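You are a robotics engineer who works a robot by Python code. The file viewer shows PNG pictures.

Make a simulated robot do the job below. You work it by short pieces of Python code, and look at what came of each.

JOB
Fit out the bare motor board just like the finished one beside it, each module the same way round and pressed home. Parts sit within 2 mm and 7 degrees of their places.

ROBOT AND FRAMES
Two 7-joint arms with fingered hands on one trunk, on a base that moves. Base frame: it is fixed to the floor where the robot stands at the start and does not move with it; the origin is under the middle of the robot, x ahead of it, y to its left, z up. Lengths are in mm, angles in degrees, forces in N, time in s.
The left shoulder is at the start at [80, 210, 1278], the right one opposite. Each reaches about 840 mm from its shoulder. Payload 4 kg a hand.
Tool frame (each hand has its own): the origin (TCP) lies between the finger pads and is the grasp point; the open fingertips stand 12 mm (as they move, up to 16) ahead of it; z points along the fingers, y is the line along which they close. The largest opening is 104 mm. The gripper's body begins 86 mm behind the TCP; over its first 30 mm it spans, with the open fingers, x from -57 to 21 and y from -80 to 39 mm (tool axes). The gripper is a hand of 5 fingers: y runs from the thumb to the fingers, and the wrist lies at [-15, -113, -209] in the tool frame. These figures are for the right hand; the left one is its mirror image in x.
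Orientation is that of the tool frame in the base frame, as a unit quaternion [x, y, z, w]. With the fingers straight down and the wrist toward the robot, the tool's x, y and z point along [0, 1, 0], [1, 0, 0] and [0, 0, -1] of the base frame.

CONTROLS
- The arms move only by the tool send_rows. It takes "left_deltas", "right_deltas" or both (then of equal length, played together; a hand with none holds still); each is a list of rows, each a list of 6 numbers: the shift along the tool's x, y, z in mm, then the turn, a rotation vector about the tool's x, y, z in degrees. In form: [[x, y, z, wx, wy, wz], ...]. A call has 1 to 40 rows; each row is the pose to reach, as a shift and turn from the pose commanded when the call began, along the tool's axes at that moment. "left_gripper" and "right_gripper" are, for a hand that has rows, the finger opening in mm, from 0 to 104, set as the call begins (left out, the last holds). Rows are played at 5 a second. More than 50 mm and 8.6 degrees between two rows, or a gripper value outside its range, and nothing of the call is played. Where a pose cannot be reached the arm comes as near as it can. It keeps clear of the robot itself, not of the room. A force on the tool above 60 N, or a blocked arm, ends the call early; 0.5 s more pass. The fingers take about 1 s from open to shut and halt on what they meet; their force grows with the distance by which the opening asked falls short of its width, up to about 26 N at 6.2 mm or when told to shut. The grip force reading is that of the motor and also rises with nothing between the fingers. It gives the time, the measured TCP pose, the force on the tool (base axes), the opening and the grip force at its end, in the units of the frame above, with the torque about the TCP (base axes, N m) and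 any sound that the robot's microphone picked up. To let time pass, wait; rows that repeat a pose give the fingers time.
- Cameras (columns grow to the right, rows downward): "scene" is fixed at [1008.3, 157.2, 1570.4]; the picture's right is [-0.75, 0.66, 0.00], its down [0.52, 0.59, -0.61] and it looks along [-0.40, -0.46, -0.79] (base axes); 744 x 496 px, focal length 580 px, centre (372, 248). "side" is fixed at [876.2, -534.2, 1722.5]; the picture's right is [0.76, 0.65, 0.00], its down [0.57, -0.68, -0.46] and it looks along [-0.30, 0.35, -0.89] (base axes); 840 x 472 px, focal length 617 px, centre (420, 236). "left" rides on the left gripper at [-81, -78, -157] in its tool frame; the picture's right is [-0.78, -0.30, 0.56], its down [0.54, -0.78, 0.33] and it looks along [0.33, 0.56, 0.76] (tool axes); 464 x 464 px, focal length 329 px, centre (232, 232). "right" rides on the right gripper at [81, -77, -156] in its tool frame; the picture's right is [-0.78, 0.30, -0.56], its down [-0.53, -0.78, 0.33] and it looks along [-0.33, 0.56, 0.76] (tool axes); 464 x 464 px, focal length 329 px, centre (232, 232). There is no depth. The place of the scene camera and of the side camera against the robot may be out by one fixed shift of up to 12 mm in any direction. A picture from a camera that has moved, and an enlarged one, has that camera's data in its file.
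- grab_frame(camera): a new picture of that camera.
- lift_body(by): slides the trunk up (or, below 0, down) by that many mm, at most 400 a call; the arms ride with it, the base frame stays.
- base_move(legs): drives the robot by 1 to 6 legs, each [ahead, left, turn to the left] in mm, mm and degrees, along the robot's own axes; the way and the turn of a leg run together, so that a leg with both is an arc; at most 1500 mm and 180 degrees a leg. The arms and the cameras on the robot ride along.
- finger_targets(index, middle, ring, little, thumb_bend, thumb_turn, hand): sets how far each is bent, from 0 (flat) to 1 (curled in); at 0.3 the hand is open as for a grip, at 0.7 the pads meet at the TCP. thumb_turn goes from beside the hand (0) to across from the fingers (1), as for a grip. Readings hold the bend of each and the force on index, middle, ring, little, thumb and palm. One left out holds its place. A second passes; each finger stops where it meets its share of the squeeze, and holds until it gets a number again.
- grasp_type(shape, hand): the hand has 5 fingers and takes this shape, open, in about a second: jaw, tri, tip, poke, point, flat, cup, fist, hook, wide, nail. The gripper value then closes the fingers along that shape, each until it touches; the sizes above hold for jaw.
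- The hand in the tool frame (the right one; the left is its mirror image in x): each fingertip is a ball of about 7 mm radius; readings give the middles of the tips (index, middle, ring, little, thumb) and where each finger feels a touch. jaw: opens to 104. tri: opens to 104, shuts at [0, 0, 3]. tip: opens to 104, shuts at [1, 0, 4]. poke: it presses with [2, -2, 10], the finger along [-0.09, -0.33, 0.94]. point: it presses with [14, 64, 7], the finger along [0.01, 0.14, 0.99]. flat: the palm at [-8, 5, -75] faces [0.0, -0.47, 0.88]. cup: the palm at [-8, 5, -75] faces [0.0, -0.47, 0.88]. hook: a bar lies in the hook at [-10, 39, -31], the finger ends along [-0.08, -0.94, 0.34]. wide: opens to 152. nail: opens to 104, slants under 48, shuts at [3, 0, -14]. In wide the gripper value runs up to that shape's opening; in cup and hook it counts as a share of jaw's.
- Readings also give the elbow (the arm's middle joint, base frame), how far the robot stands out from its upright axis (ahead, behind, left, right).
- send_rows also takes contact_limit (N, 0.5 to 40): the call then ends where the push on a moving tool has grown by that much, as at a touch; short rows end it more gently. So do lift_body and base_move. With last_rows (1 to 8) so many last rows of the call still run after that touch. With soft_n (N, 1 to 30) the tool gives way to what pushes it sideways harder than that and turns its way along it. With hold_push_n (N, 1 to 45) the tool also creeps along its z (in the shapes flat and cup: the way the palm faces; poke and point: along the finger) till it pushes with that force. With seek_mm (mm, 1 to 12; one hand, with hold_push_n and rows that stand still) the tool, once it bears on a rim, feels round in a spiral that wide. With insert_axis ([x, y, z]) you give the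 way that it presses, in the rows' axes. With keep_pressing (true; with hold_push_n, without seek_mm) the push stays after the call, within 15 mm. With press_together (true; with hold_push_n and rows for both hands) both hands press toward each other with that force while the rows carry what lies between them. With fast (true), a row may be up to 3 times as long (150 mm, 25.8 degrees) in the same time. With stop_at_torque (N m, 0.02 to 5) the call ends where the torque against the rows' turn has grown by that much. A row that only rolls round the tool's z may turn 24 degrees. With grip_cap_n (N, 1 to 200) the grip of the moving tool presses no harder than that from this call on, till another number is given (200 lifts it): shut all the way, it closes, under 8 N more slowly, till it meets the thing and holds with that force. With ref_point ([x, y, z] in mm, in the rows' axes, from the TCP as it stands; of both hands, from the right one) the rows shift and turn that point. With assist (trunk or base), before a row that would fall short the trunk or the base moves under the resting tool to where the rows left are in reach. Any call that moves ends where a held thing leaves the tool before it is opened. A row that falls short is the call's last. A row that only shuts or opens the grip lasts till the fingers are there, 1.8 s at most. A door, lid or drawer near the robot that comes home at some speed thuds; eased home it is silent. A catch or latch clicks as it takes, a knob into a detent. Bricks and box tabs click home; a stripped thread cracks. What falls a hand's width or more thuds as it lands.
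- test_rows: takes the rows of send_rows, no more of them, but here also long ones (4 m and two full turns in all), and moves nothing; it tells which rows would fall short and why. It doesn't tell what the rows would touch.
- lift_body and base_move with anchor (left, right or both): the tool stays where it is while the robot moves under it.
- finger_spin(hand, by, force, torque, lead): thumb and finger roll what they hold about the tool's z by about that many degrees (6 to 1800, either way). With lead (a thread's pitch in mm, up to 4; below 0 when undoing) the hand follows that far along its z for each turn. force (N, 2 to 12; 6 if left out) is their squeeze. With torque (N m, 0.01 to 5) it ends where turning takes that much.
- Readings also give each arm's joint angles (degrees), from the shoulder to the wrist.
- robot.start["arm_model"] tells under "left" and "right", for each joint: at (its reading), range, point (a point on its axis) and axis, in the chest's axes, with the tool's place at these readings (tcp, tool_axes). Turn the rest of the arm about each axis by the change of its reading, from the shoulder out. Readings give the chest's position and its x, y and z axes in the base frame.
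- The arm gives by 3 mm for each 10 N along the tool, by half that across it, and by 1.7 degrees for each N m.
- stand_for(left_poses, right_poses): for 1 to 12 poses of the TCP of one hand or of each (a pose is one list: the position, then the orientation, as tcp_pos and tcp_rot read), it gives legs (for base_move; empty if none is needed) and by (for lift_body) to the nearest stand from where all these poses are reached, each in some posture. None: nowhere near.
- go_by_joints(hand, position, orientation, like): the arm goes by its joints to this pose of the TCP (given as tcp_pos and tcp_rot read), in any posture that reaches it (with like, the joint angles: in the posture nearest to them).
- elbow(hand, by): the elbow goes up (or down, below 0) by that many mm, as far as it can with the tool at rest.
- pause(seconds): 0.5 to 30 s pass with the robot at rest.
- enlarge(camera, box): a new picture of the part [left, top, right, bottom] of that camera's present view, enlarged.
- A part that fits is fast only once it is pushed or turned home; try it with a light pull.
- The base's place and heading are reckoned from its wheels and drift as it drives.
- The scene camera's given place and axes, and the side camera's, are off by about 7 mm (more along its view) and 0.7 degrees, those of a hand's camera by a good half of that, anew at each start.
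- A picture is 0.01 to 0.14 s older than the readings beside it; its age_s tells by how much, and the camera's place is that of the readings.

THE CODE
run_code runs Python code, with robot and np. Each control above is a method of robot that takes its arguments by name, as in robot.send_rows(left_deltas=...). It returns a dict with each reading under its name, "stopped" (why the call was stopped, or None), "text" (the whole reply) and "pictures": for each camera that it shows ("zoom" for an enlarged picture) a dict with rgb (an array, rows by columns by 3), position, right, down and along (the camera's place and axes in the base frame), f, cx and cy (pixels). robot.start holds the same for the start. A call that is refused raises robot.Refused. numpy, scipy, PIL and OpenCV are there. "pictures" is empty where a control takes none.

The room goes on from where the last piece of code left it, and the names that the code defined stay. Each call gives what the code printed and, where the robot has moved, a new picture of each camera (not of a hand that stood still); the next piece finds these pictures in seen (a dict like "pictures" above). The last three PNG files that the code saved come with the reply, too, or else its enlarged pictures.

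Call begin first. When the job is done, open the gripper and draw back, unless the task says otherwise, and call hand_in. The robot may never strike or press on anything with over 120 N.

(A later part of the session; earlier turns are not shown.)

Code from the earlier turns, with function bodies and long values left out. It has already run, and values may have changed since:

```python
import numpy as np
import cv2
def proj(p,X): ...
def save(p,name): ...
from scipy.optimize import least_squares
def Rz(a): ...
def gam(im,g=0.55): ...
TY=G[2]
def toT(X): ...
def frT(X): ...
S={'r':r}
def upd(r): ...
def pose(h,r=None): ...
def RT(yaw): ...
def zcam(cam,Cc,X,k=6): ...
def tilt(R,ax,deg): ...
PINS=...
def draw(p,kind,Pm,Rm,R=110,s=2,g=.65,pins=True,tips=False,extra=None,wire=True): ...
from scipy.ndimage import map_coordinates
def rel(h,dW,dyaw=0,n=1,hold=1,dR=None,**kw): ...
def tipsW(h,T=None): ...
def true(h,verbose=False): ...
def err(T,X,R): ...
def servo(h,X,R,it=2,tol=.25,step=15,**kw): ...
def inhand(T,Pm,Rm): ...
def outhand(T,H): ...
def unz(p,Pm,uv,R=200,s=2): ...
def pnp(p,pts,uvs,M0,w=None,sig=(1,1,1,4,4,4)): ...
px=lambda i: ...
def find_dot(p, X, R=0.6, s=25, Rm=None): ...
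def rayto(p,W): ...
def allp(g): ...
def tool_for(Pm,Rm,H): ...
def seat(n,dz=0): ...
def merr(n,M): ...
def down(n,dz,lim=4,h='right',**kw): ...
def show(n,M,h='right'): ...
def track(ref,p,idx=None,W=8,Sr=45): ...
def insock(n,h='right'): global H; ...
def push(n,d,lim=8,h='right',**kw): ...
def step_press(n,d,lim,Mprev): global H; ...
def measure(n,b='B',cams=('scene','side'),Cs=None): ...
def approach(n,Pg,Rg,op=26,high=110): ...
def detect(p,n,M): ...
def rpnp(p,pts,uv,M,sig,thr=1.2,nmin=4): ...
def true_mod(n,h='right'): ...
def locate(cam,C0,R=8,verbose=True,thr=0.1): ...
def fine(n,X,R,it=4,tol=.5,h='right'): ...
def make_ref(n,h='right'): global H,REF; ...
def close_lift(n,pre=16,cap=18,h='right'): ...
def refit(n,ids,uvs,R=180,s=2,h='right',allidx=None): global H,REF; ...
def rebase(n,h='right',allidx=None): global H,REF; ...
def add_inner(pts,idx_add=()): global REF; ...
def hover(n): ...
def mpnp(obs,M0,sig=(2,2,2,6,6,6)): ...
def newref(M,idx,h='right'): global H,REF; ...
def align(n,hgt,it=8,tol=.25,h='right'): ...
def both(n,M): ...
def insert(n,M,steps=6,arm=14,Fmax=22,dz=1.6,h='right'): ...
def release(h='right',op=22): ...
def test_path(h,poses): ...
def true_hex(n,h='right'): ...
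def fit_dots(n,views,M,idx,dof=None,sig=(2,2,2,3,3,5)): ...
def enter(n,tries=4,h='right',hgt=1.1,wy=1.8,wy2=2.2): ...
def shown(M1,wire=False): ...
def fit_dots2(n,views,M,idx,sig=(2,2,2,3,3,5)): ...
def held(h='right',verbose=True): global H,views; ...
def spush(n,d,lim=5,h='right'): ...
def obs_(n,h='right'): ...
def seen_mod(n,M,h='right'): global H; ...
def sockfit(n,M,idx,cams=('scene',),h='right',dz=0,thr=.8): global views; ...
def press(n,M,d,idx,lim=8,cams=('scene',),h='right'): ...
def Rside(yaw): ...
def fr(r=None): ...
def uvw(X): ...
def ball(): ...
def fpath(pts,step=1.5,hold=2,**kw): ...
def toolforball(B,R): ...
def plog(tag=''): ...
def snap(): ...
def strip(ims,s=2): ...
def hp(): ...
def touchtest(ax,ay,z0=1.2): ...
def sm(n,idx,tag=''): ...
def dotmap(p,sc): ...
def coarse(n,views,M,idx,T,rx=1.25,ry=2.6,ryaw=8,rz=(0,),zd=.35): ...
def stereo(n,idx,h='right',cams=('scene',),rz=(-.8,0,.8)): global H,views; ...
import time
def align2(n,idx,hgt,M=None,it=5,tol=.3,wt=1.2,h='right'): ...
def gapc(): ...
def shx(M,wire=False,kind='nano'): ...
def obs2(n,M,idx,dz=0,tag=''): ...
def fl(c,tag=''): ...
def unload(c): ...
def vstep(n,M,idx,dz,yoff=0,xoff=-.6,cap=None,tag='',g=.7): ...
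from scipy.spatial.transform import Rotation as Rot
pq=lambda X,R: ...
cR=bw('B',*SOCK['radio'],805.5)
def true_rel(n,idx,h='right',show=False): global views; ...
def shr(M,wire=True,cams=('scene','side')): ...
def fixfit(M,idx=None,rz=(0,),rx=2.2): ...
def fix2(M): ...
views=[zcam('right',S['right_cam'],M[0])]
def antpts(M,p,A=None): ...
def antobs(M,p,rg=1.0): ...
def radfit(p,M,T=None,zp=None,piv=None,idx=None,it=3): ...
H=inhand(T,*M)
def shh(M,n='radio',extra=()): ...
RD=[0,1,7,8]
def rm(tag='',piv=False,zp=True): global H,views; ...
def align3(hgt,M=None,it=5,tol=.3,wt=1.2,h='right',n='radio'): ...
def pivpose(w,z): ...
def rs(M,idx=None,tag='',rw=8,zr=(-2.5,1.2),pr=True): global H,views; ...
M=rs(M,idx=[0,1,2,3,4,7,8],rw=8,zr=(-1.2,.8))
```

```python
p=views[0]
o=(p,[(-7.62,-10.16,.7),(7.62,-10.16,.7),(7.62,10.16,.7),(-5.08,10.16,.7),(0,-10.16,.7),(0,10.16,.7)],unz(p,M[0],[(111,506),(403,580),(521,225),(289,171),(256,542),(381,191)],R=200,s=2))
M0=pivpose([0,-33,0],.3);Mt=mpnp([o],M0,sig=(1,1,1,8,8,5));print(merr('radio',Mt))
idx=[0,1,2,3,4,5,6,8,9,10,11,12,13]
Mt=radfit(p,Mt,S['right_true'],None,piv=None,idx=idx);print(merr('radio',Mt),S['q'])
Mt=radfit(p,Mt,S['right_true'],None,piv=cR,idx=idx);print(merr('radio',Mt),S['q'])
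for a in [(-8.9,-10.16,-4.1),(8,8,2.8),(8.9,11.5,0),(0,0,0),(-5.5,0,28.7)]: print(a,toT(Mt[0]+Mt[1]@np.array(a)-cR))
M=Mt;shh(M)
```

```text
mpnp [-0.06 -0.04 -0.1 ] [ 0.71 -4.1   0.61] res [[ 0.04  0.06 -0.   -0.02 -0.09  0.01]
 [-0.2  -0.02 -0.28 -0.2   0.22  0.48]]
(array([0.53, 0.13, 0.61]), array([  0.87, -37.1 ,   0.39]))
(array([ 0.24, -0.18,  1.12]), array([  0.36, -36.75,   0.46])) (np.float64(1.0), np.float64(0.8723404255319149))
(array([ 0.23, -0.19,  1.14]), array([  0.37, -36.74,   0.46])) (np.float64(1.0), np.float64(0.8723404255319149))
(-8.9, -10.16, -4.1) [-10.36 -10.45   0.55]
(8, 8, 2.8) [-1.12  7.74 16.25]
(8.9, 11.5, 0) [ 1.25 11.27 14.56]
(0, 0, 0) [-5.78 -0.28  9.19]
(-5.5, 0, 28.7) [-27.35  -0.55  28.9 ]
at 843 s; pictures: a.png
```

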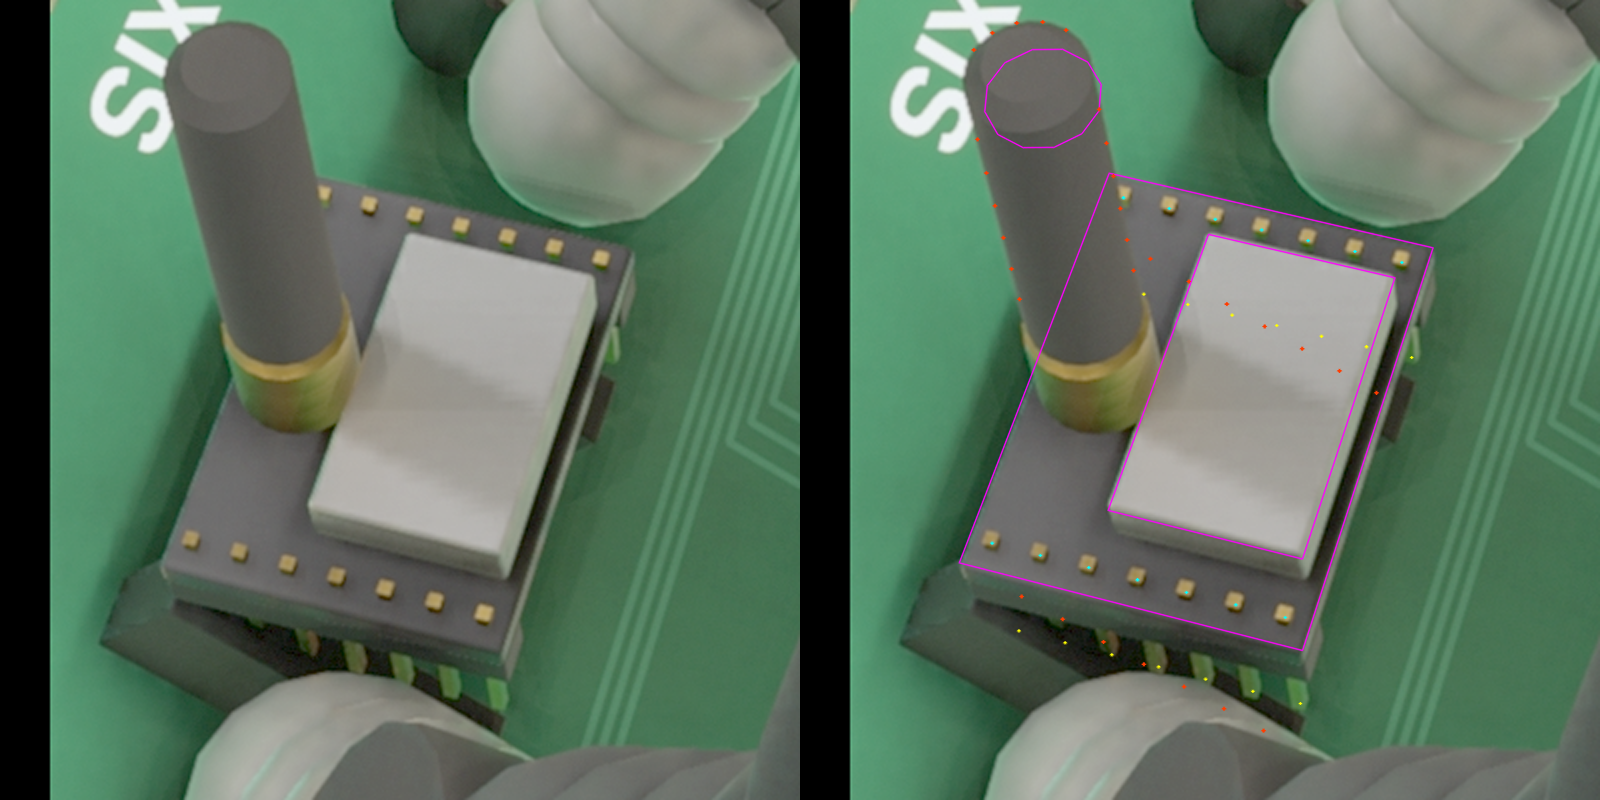

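```python
rel('right',[0,0,23],n=6,hold=0,contact_limit=2.5);fr()
r=rel('right',[0,0,0],hold=9,right_gripper=10.2,grip_cap_n=2);fr();print(r['right_width'])
r=upd(robot.finger_targets(little=0.96,hand='right'));fr();print(r['right_width'],gapc())
Rv=tilt(tilt(RT(90),[1,0,0],-1.5),[0,1,0],2)
def ballmid():
    t=np.array(S['r']['right_fingertips']);return (t[0]+t[4])/2
def balltarget(x,z,y=-.6): return cR+frT([x,y,z])-Rv@ballmid()
T=true('right');d,w=err(T,balltarget(-11.5,30),Rv);rel('right',d,dR=w,n=4,hold=1,contact_limit=2.5)
T=servo('right',balltarget(-10.5,20.7),Rv,it=3,tol=.45,step=3,contact_limit=2.5)
print([toT(e-cR) for e in tipsW('right',T)])
p=zcam('right',S['right_cam'],M[0]);views=[p]
Mt=radfit(p,M,T,None,piv=cR,idx=[0,1,2,8,9]);print(merr('radio',Mt),S['q']);shh(Mt,extra=tipsW('right',T))
```

```text
[0.59, 0.93, 0.95, 0.96, 0.6, 1.0] [0.0, 0.1, 0.1, 0.0, 0.0, 0.0] [[1.5, 21.4, 3.8], [0.2, -22.4, 2.1]] [0.4, 0.1, 0.1] None []
[0.65, 0.93, 0.95, 0.96, 0.66, 1.0] [0.1, 0.0, 0.1, 0.0, 0.0, 0.0] [[0.6, 11.7, 3.7], [0.8, -12.9, 2.9]] [0.15, -0.13, 0.09] None []
8.5
[0.65, 0.93, 0.95, 0.96, 0.66, 1.0] [0.0, 0.0, 0.0, 0.0, 0.1, 0.1] [[0.6, 11.7, 3.7], [0.8, -12.9, 2.9]] [-0.28, -0.19, 0.07] None []
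9.5 [ 0.7  0.2 11.1]
  err T [ 0.75 -0.37 -9.52] [ 0.12  0.39 -0.18] screws 7
  err T [ 0.44 -0.65 -0.57] [-0.02 -0.32  0.3 ] screws 10
  err T [ 0.32  0.81 -0.35] [ 0.22  0.1  -0.24] screws 10
  err T [-1.09  0.42  0.2 ] [-0.19 -0.16  0.09] screws 9
[array([-9.31, 11.3 , 20.46]), array([ -9.53, -13.31,  20.55])]
(array([0.47, 0.17, 0.45]), array([  0.25, -36.8 ,   0.38])) (np.float64(0.8), np.float64(0.5531914893617021))
at 853 s; pictures: scene, right, side, a.png
```

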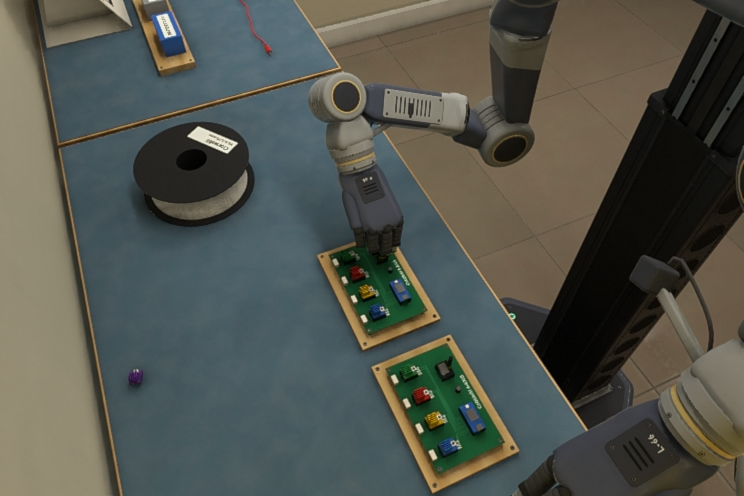

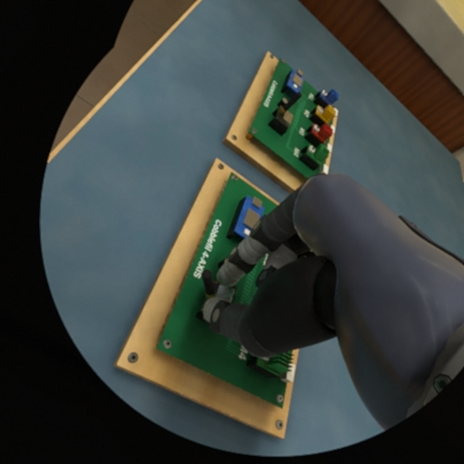

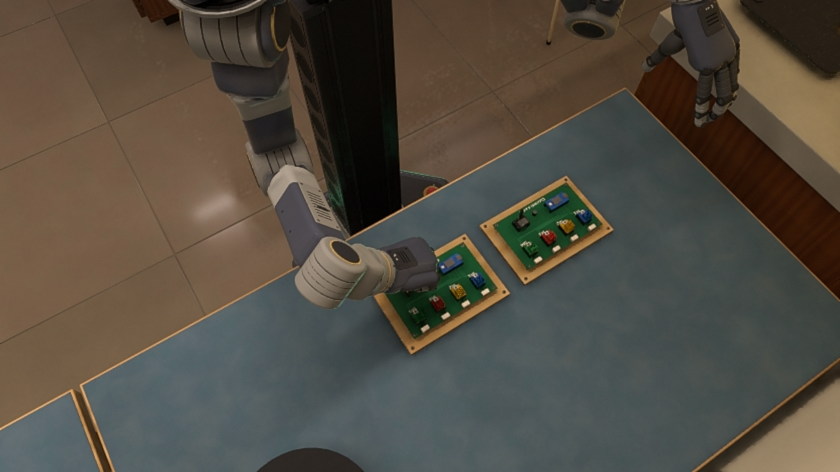

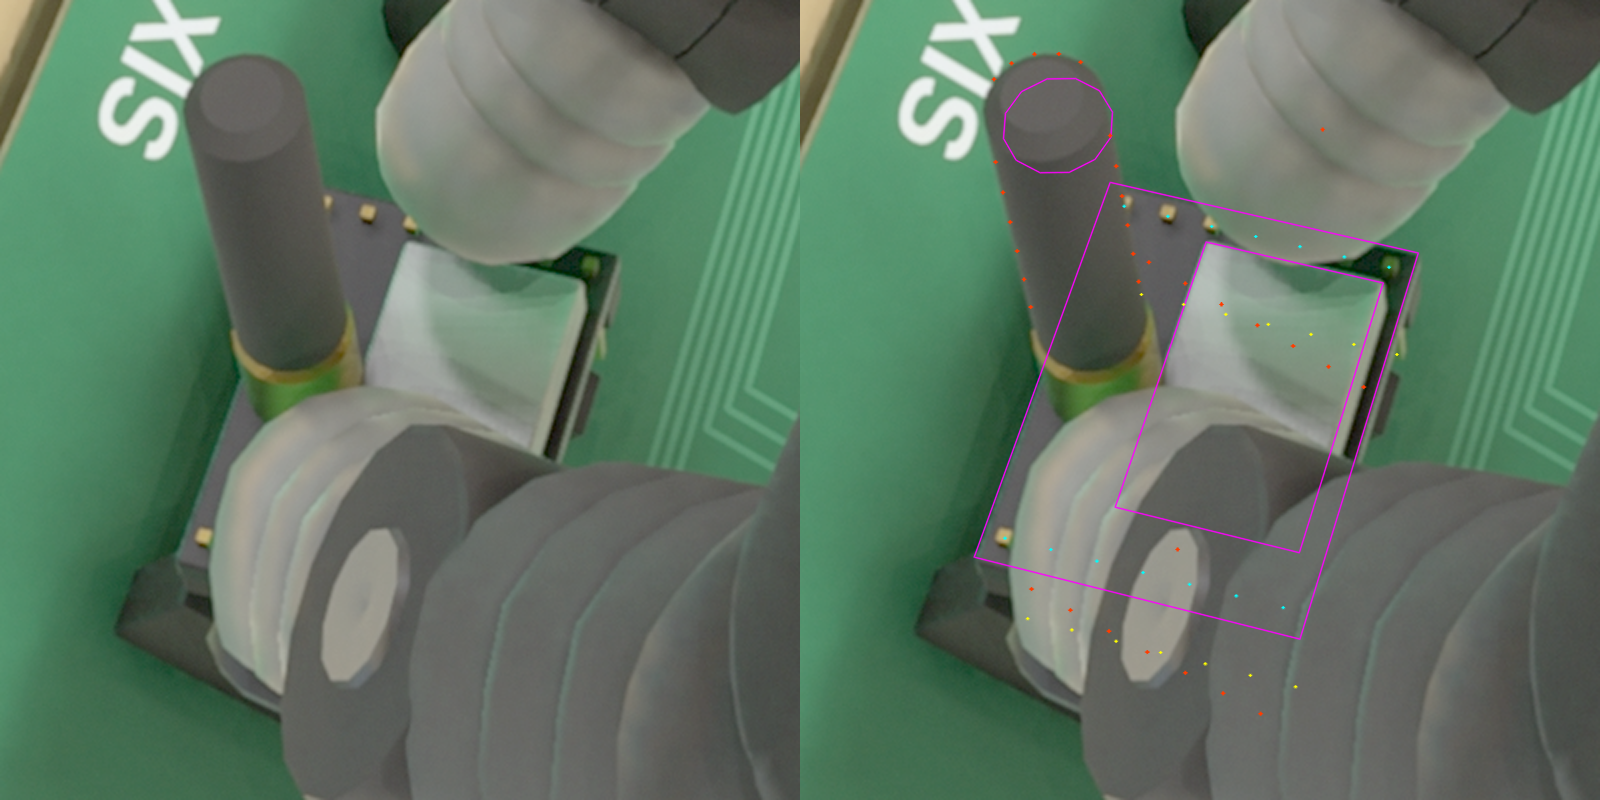

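```python
def bmid(): 
    b=[toT(e-cR) for e in tipsW('right',S['right_true'])];return (b[0]+b[1])/2
def bgo(pts,step=.8,lim=3,hold=3,y=-.6):
    c=bmid();p0,R0=pose('right');rows=[];prev=c.copy()
    for q in pts:
        q=np.array([q[0],y,q[1]]);n=max(1,int(np.ceil(np.linalg.norm(q-prev)/step)))
        for i in range(n): rows.append(list(map(float,np.r_[R0.T@frT(prev+(q-prev)*(i+1)/n-c),0,0,0])))
        prev=q
    return upd(robot.send_rows(right_deltas=rows+[rows[-1]]*hold,contact_limit=lim))
bgo([(-8.0,18.4),(-6.0,18.7)])
M=rs(pivpose([0,-30,0],.5),idx=[0,8],rw=8,zr=(-.8,.8));shh(M,extra=tipsW('right',S['right_true']));fr()
```

```text
tips [ 0.27 -0.94  2.83] rot [  7.69 -24.72  -1.74] q 1.00 0.30 F [-0.58 -0.37  0.85] [0.1, 0.8] balls [-6.5  12.17 18.46] [ -6.71 -12.44  18.55] tcp [-5.78  0.37 21.79] []
[0.65, 0.93, 0.95, 0.96, 0.66, 1.0] [0.1, 0.0, 0.0, 0.0, 0.8, 0.1] [[0.6, 11.7, 3.7], [0.8, -12.9, 2.9]] [-0.66, -0.18, 0.85] [None, None, None, None, [-1.7, -8.8, 8.4]] []
at 855 s; pictures: scene, side, a.png
```

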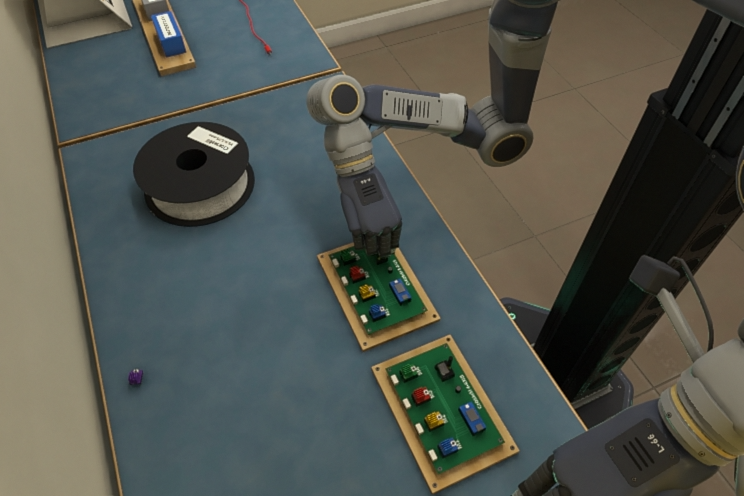

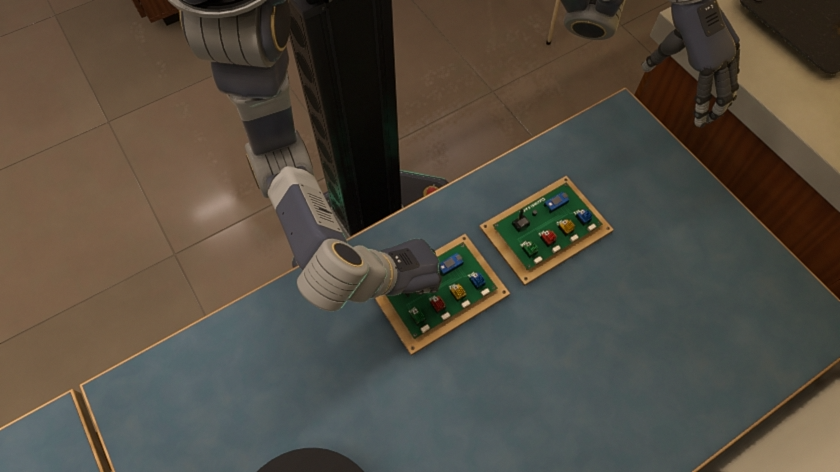

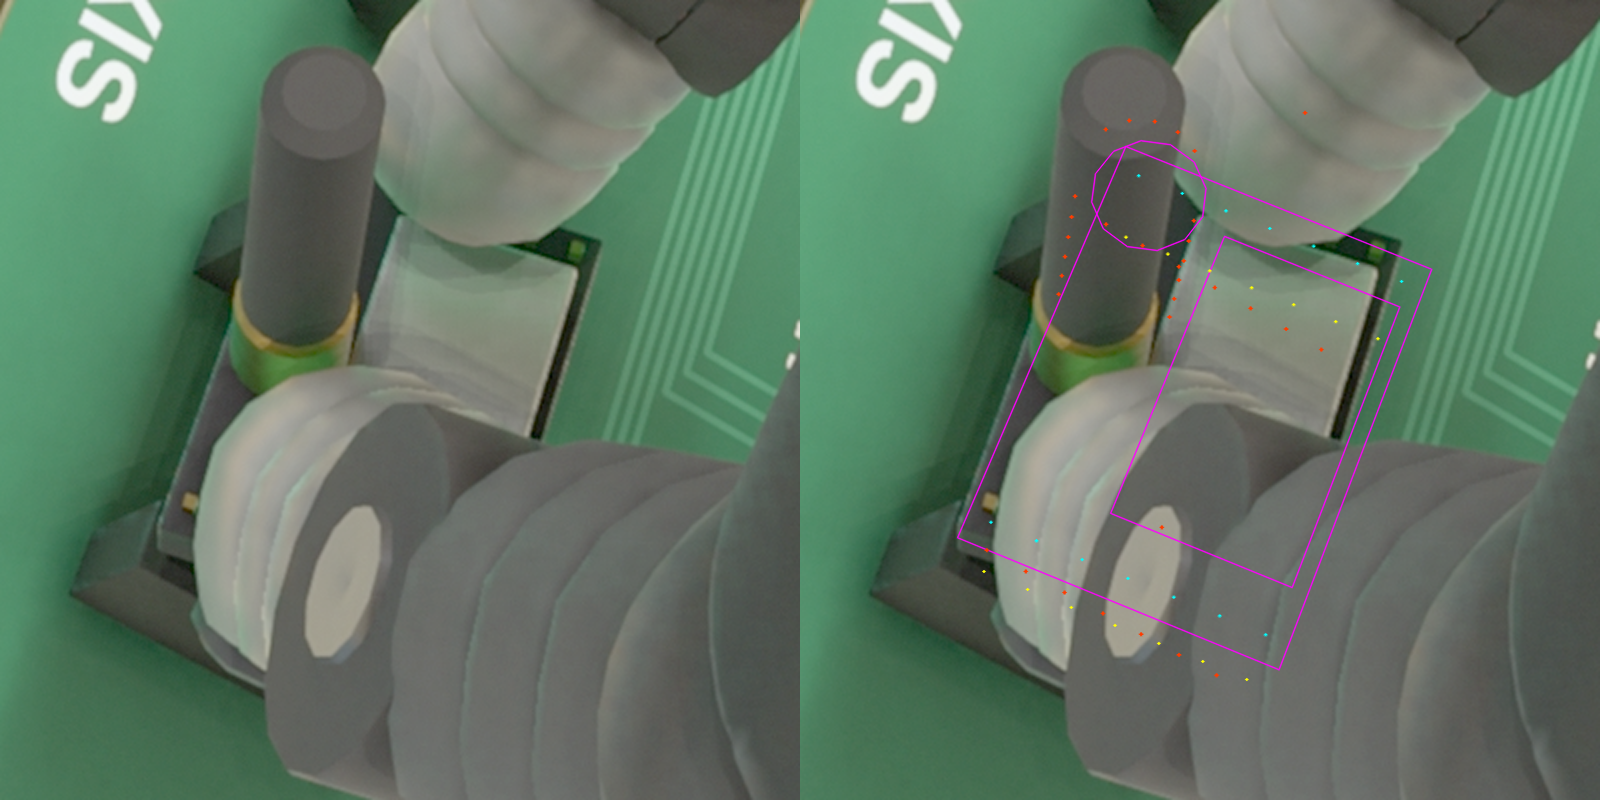

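```python
EDG=[((-8.9,-11.3,0),(-8.9,-4,0)),((-8.9,4,0),(-8.9,11.3,0)),((8.9,1,0),(8.9,11.3,0)),((8,0,2.8),(8,7.6,2.8)),((-1.7,0,2.8),(-1.7,7.6,2.8)),((-8.9,11.5,0),(-5,11.5,0)),((-8.9,-11.5,0),(-7,-11.5,0))]
def edgepts(M,p):
    P,N=antpts(M,p);Tn=np.where((P[:,2]>27.5)[:,None],np.cross(N,[0,0,1]),[0,0,1.]);wt=np.where(P[:,2]>27.5,2.,1.)
    for a,b in EDG:
        a=np.array(a,float);b=np.array(b,float);L=np.linalg.norm(b-a);ts=np.arange(.3,L,1.);P=np.r_[P,a+(b-a)*ts[:,None]/L];Tn=np.r_[Tn,np.tile((b-a)/L,(len(ts),1))];wt=np.r_[wt,np.ones(len(ts))*.8]
    return P,Tn,wt
def re_(w0,z0,tag='',rw=(5,7),zr=(-1.5,1.0),p=None,T=None,dots=(0,),pr=True):
    global views,H
    if p is None: T=true('right');p=zcam('right',S['right_cam'],pivpose(w0,z0)[0])
    views=[p];im=gam(p['rgb'],.55).astype(np.float32);M=pivpose(w0,z0);sc=p['f']/np.linalg.norm(M[0]-p['position'])
    b=cv2.GaussianBlur(im,(0,0),1.8);gx=cv2.Sobel(b,cv2.CV_32F,1,0)/8;gy=cv2.Sobel(b,cv2.CV_32F,0,1)/8
    Jxx,Jxy,Jyy=(gx*gx).sum(2),(gx*gy).sum(2),(gy*gy).sum(2)
    zs=np.clip(z0+np.arange(zr[0],zr[1]+.01,.3),-6.9,1.2);best=(-1,None)
    for a in np.arange(-rw[0],rw[0]+.1,.55):
        for c in np.arange(-rw[1],rw[1]+.1,.55):
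            w=[w0[0]+a,w0[1]+c,0];Mx=pivpose(w,0);P,Tn,wt=edgepts(Mx,p);W=Mx[0]+P@Mx[1].T
            t=proj(p,W+Tn@Mx[1].T*.1)-proj(p,W);t/=np.linalg.norm(t,axis=1)[:,None];nx,ny=-t[:,1],t[:,0]
            uv=np.round(proj(p,(W[None]+zs[:,None,None]*np.array([0,0,1.])).reshape(-1,3))-.5).astype(int).reshape(len(zs),-1,2)
            u=np.clip(uv[...,0],0,im.shape[1]-1);v=np.clip(uv[...,1],0,im.shape[0]-1)
            e=np.sqrt(np.maximum(Jxx[v,u]*nx*nx+2*Jxy[v,u]*nx*ny+Jyy[v,u]*ny*ny,0));et=np.sqrt(np.maximum(Jxx[v,u]*ny*ny-2*Jxy[v,u]*nx*ny+Jyy[v,u]*nx*nx,0))
            s=(np.clip(e-1.5*et,0,7)*wt).sum(1);j=s.argmax()
            if s[j]>best[0]: best=(s[j],(Mx[0]+[0,0,zs[j]],Mx[1]))
    M=best[1];b=cv2.GaussianBlur(im,(0,0),.8)
    for rg in (.6,.4):
        P,Tn,wt=edgepts(M,p);W=M[0]+P@M[1].T;uv=proj(p,W);t=proj(p,W+Tn@M[1].T*.1)-uv;t/=np.linalg.norm(t,axis=1)[:,None];nn=np.c_[-t[:,1],t[:,0]]
        ks=np.arange(-rg*sc-.5,rg*sc+.6,.25);q=uv[:,None]+nn[:,None]*ks[None,:,None]-.5
        v=np.stack([map_coordinates(b[...,c],[q[...,1],q[...,0]],order=1,mode='nearest') for c in range(3)],-1)
        gr=np.linalg.norm(v[:,4:]-v[:,:-4],axis=2);kk=ks[2:-2];j=np.argmax(gr*np.exp(-.5*(kk/(rg*sc))**2),1);g=gr[np.arange(len(j)),j];ok=(g>4)&(j>0)&(j<len(kk)-1)
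        ev=(uv+nn*kk[j][:,None])[ok];Pk=P[ok];nk=nn[ok];wk=np.sqrt(wt[ok]*np.clip(g[ok]/15,0,1))
        ap=lambda x:(M[0]+x[:3],Rot.from_rotvec(np.radians(x[3:])).as_matrix()@M[1])
        def f(x):
            P_,R_=ap(x);return np.r_[((proj(p,P_+Pk@R_.T)-ev)*nk).sum(1)/1.2*wk,x/[2,2,2,5,5,2]]
        def f2(x):
            P_,R_=ap(x);r_=f(x);return np.r_[np.sign(r_)*np.sqrt(np.log1p(r_**2)),(P_+R_@np.array([0,0,-10.05])-cR)[:2]/.12]
        s=least_squares(f2,np.zeros(6));q=(abs(f(s.x)[:len(Pk)])<1).sum()/len(P);M=ap(s.x)
    S['q']=q;S['ok']=q>.45;H=inhand(T,*M);d,w=merr('radio',M);r=S['r']
    if pr: print(tag,'tips',d,'rot',w,'q %.2f'%q,'F',toT(r.get('right_mean force',r['right_force'])),r['right_finger forces'][0::4],'balls',*[toT(e-cR) for e in tipsW('right',T)],[l for l in r['text'].split('\n') if 'sound' in l or 'click' in l])
    return M
t0=time.time();M=re_([0,-28,0],.4,p=views[0],T=S['right_true']);print(time.time()-t0);shh(M,extra=tipsW('right',S['right_true']))
```

```text
tips [-0.05 -0.06  1.54] rot [  1.44 -26.7    1.43] q 0.57 F [-0.58 -0.37  0.85] [0.1, 0.8] balls [-6.5  12.17 18.46] [ -6.71 -12.44  18.55] []
1.4486968517303467
at 855 s; pictures: a.png
```

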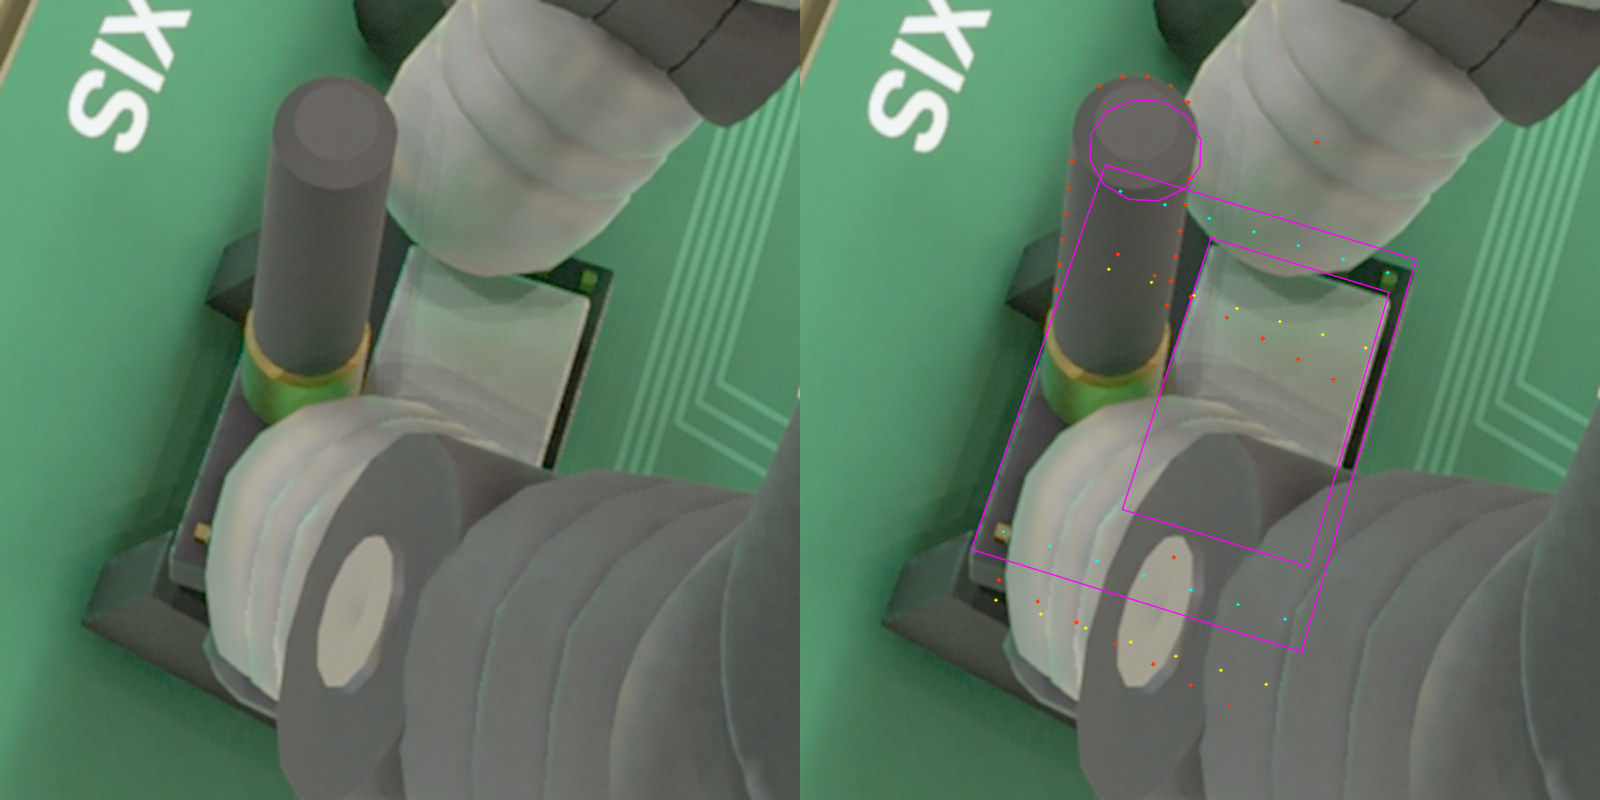

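```python
bgo([(-4.0,18.7)],y=-.7);M=re_([0,-17,0],.5,rw=(4,9))
d,w=merr('radio',M)
if S['ok'] and w[1]>-24 and abs(w[0])<6:
    bgo([(-1.7,18.7)],y=-.7);M=re_([w[0],w[1]+9,0],.5,rw=(4,9))
shh(M,extra=tipsW('right',S['right_true']));fr()
```

```text
tips [ 0.05 -0.08  1.13] rot [  1.94 -14.97   1.48] q 0.68 F [-0.48 -0.34  1.29] [0.3, 1.1] balls [-3.8  12.08 18.69] [ -3.31 -12.52  18.56] []
 tips [ 0.03 -0.15  1.28] rot [ 2.33 -9.19  0.86] q 0.67 F [-0.66  0.13  1.55] [0.7, 0.7] balls [-2.6  11.53 18.83] [ -2.11 -13.08  18.69] []
[0.65, 0.93, 0.95, 0.96, 0.67, 1.0] [0.7, 0.0, 0.1, 0.0, 0.7, 0.0] [[0.6, 11.7, 3.7], [0.1, -12.9, 3.1]] [-0.59, 0.32, 1.55] [[-1.1, 7.8, 9.4], None, None, None, [-1.0, -8.0, 9.3]] []
at 858 s; pictures: scene, right, side, a.png
```

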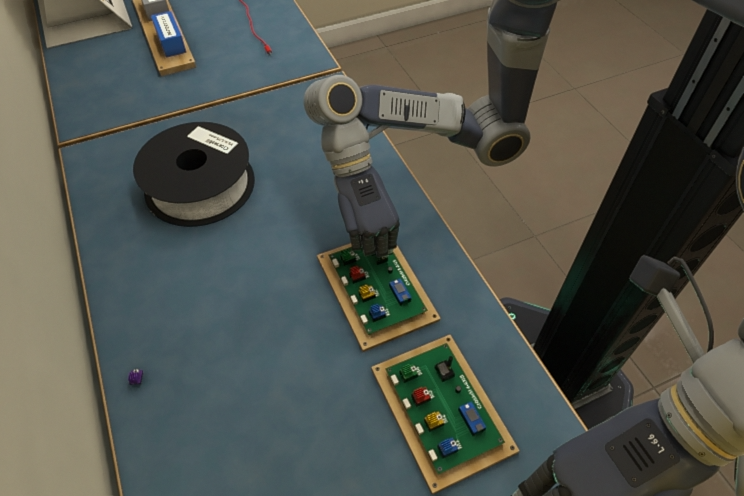

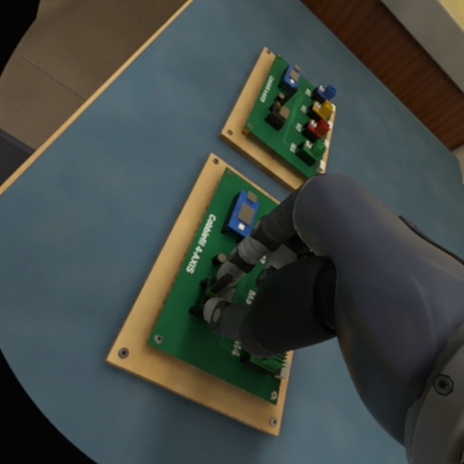

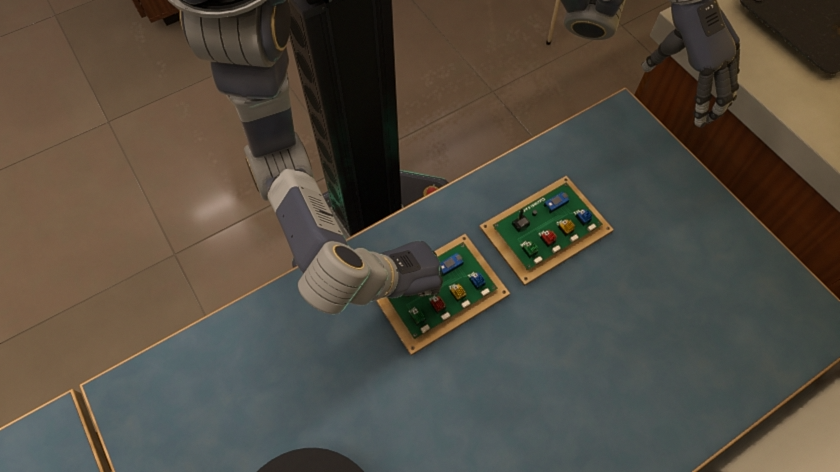

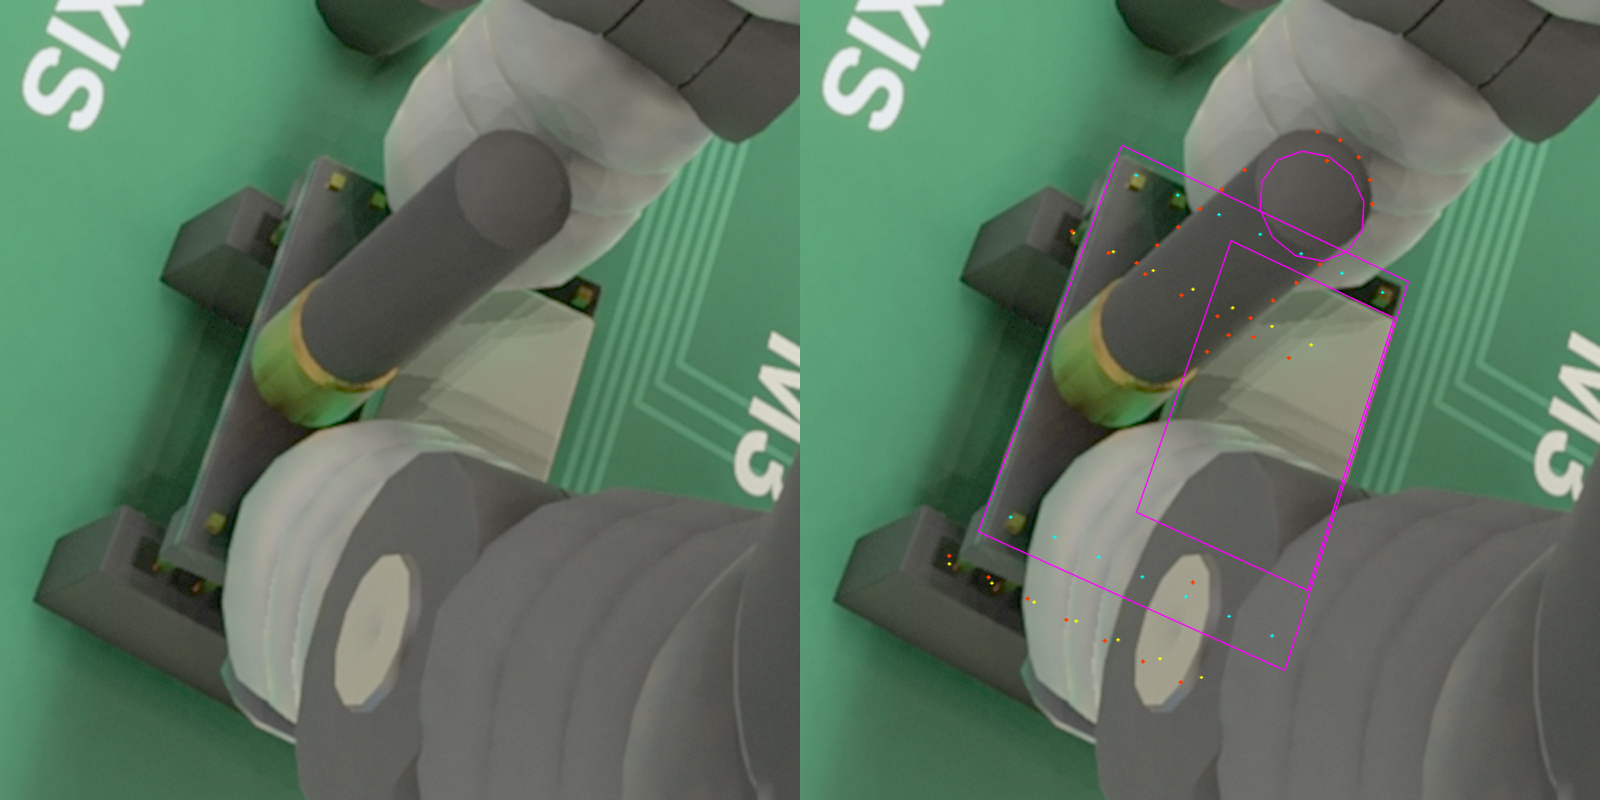

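```python
def rr(M,dw=(0,0),dz=0,tag='',rw=(4,6),zr=(-1.5,1.2)):
    d,w=merr('radio',M);M=re_([w[0]+dw[0],w[1]+dw[1],0],d[2]+dz+.5,rw=rw,zr=zr,pr=False);q0=S['q'];d0,w0=merr('radio',M)
    M2=radfit(views[0],M,S['right_true'],None,piv=cR,idx=[0,7,8]);d,w=merr('radio',M2);q=S['q']
    good=q[0]>.6 and q[1]>.5 and abs(d[2]-d0[2])<1.6
    if good: M=M2
    d,w=merr('radio',M);r=S['r'];S['ok']=good or q0>.55
    print(tag,'tips',d,'rot',w,'(edges z %.2f q %.2f; dots %s)'%(d0[2],q0,good),'F',toT(r.get('right_mean force',r['right_force'])),r['right_finger forces'][0::4],'balls',*[toT(e-cR) for e in tipsW('right',S['right_true'])],[l for l in r['text'].split('\n') if 'sound' in l or 'click' in l]);return M
M=rr(M,dz=-.5)
bgo([(-.3,18.4)],y=-.7);M=rr(M,dw=(0,6))
shh(M,extra=tipsW('right',S['right_true']));fr()
```

```text
tips [ 0.17 -0.6   1.38] rot [ 1.71 -9.51  0.87] (edges z 1.35 q 0.63; dots True) F [-0.66  0.13  1.55] [0.7, 0.7] balls [-2.6  11.53 18.82] [ -2.11 -13.08  18.69] []
 tips [ 0.19 -0.42  0.77] rot [ 2.5  -0.19  1.5 ] (edges z 0.94 q 0.58; dots True) F [-0.36  0.48  2.42] [1.3, 1.0] balls [-0.43 11.21 18.22] [  0.07 -13.4   18.09] []
[0.65, 0.93, 0.95, 0.96, 0.67, 1.0] [1.3, 0.0, 0.0, 0.0, 1.0, 0.0] [[0.6, 11.7, 3.7], [0.1, -12.9, 3.1]] [-0.2, 0.56, 2.42] [[0.3, 7.7, 7.8], None, None, None, [0.1, -8.1, 8.2]] []
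at 859 s; pictures: scene, side, a.png
```

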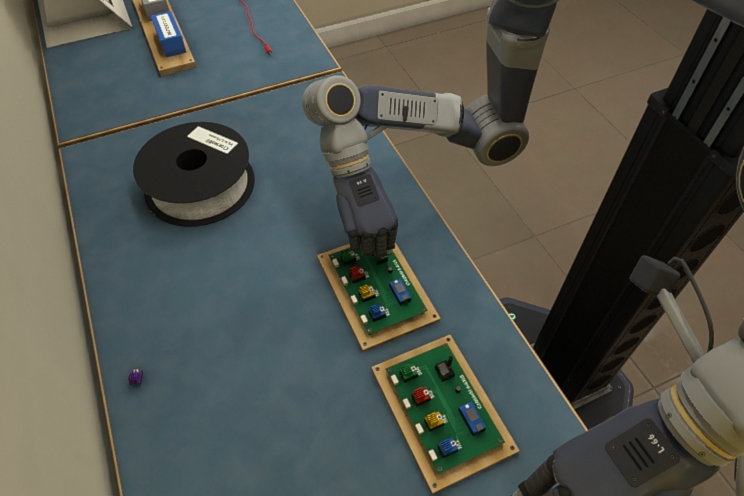

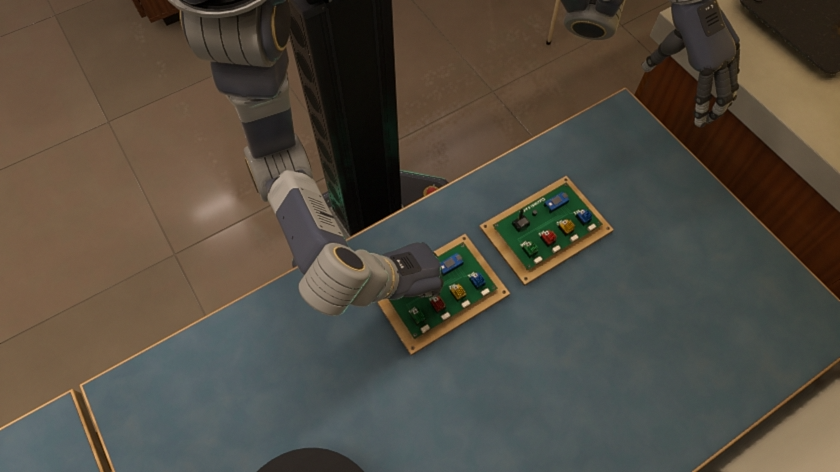

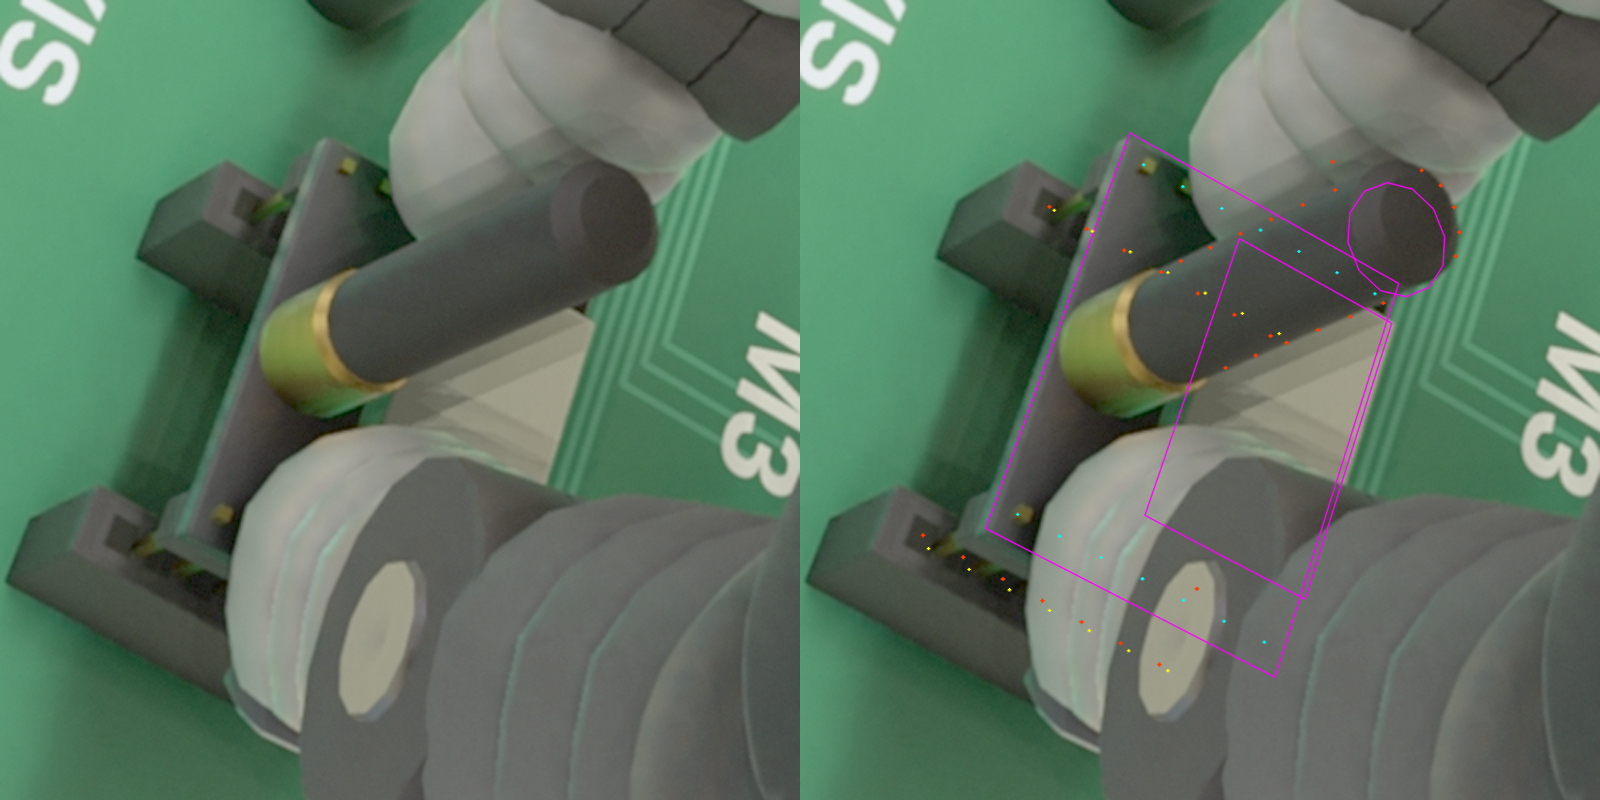

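```python
def pinview(name='a.png',ps=None):
    rows=[]
    for p in ps or [views[0]]:
        ims=[]
        for y in (-10.16,10.16):
            X=cR+frT([-6,y,1.5]);ims.append(draw(p,'radio',X,Rz(TY),R=50,s=7,g=.42,wire=False,extra=[cR+frT([x,y,0]) for x in (-7.62,-5.08)]))
        rows.append(np.hstack(ims))
    save(np.vstack(rows),name)
pinview()
```

```text
at 859 s; pictures: a.png
```

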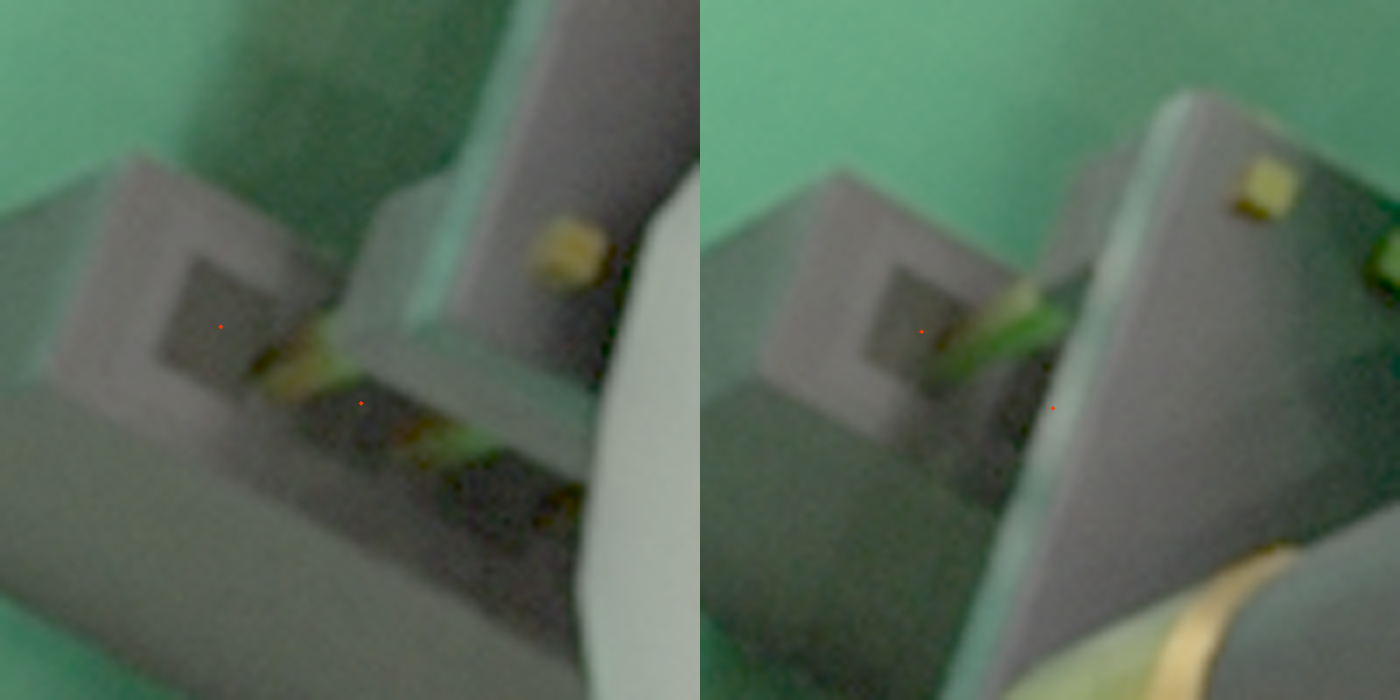

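```python
pprev=views[0]
rel('right',frT([.5,.35,-1.4]),n=3,hold=3,contact_limit=3.5);M=rr(M,dz=-.3);fr()
pinview(ps=[pprev,views[0]])
```

```text
tips [ 0.09 -0.16  0.67] rot [ 1.86  0.78 -1.24] (edges z 0.67 q 0.62; dots False) F [-1.03  0.96  3.26] [2.0, 1.7] balls [-0.1  12.06 16.14] [  0.74 -13.19  17.27] []
[0.64, 0.93, 0.95, 0.96, 0.67, 1.0] [2.0, 0.0, 0.0, 0.0, 1.7, 0.1] [[0.9, 12.3, 5.0], [0.1, -12.9, 3.1]] [-0.7, 1.22, 3.26] [[0.7, 7.4, 7.1], None, None, None, [0.6, -8.1, 8.7]] []
at 861 s; pictures: scene, side, a.png
```

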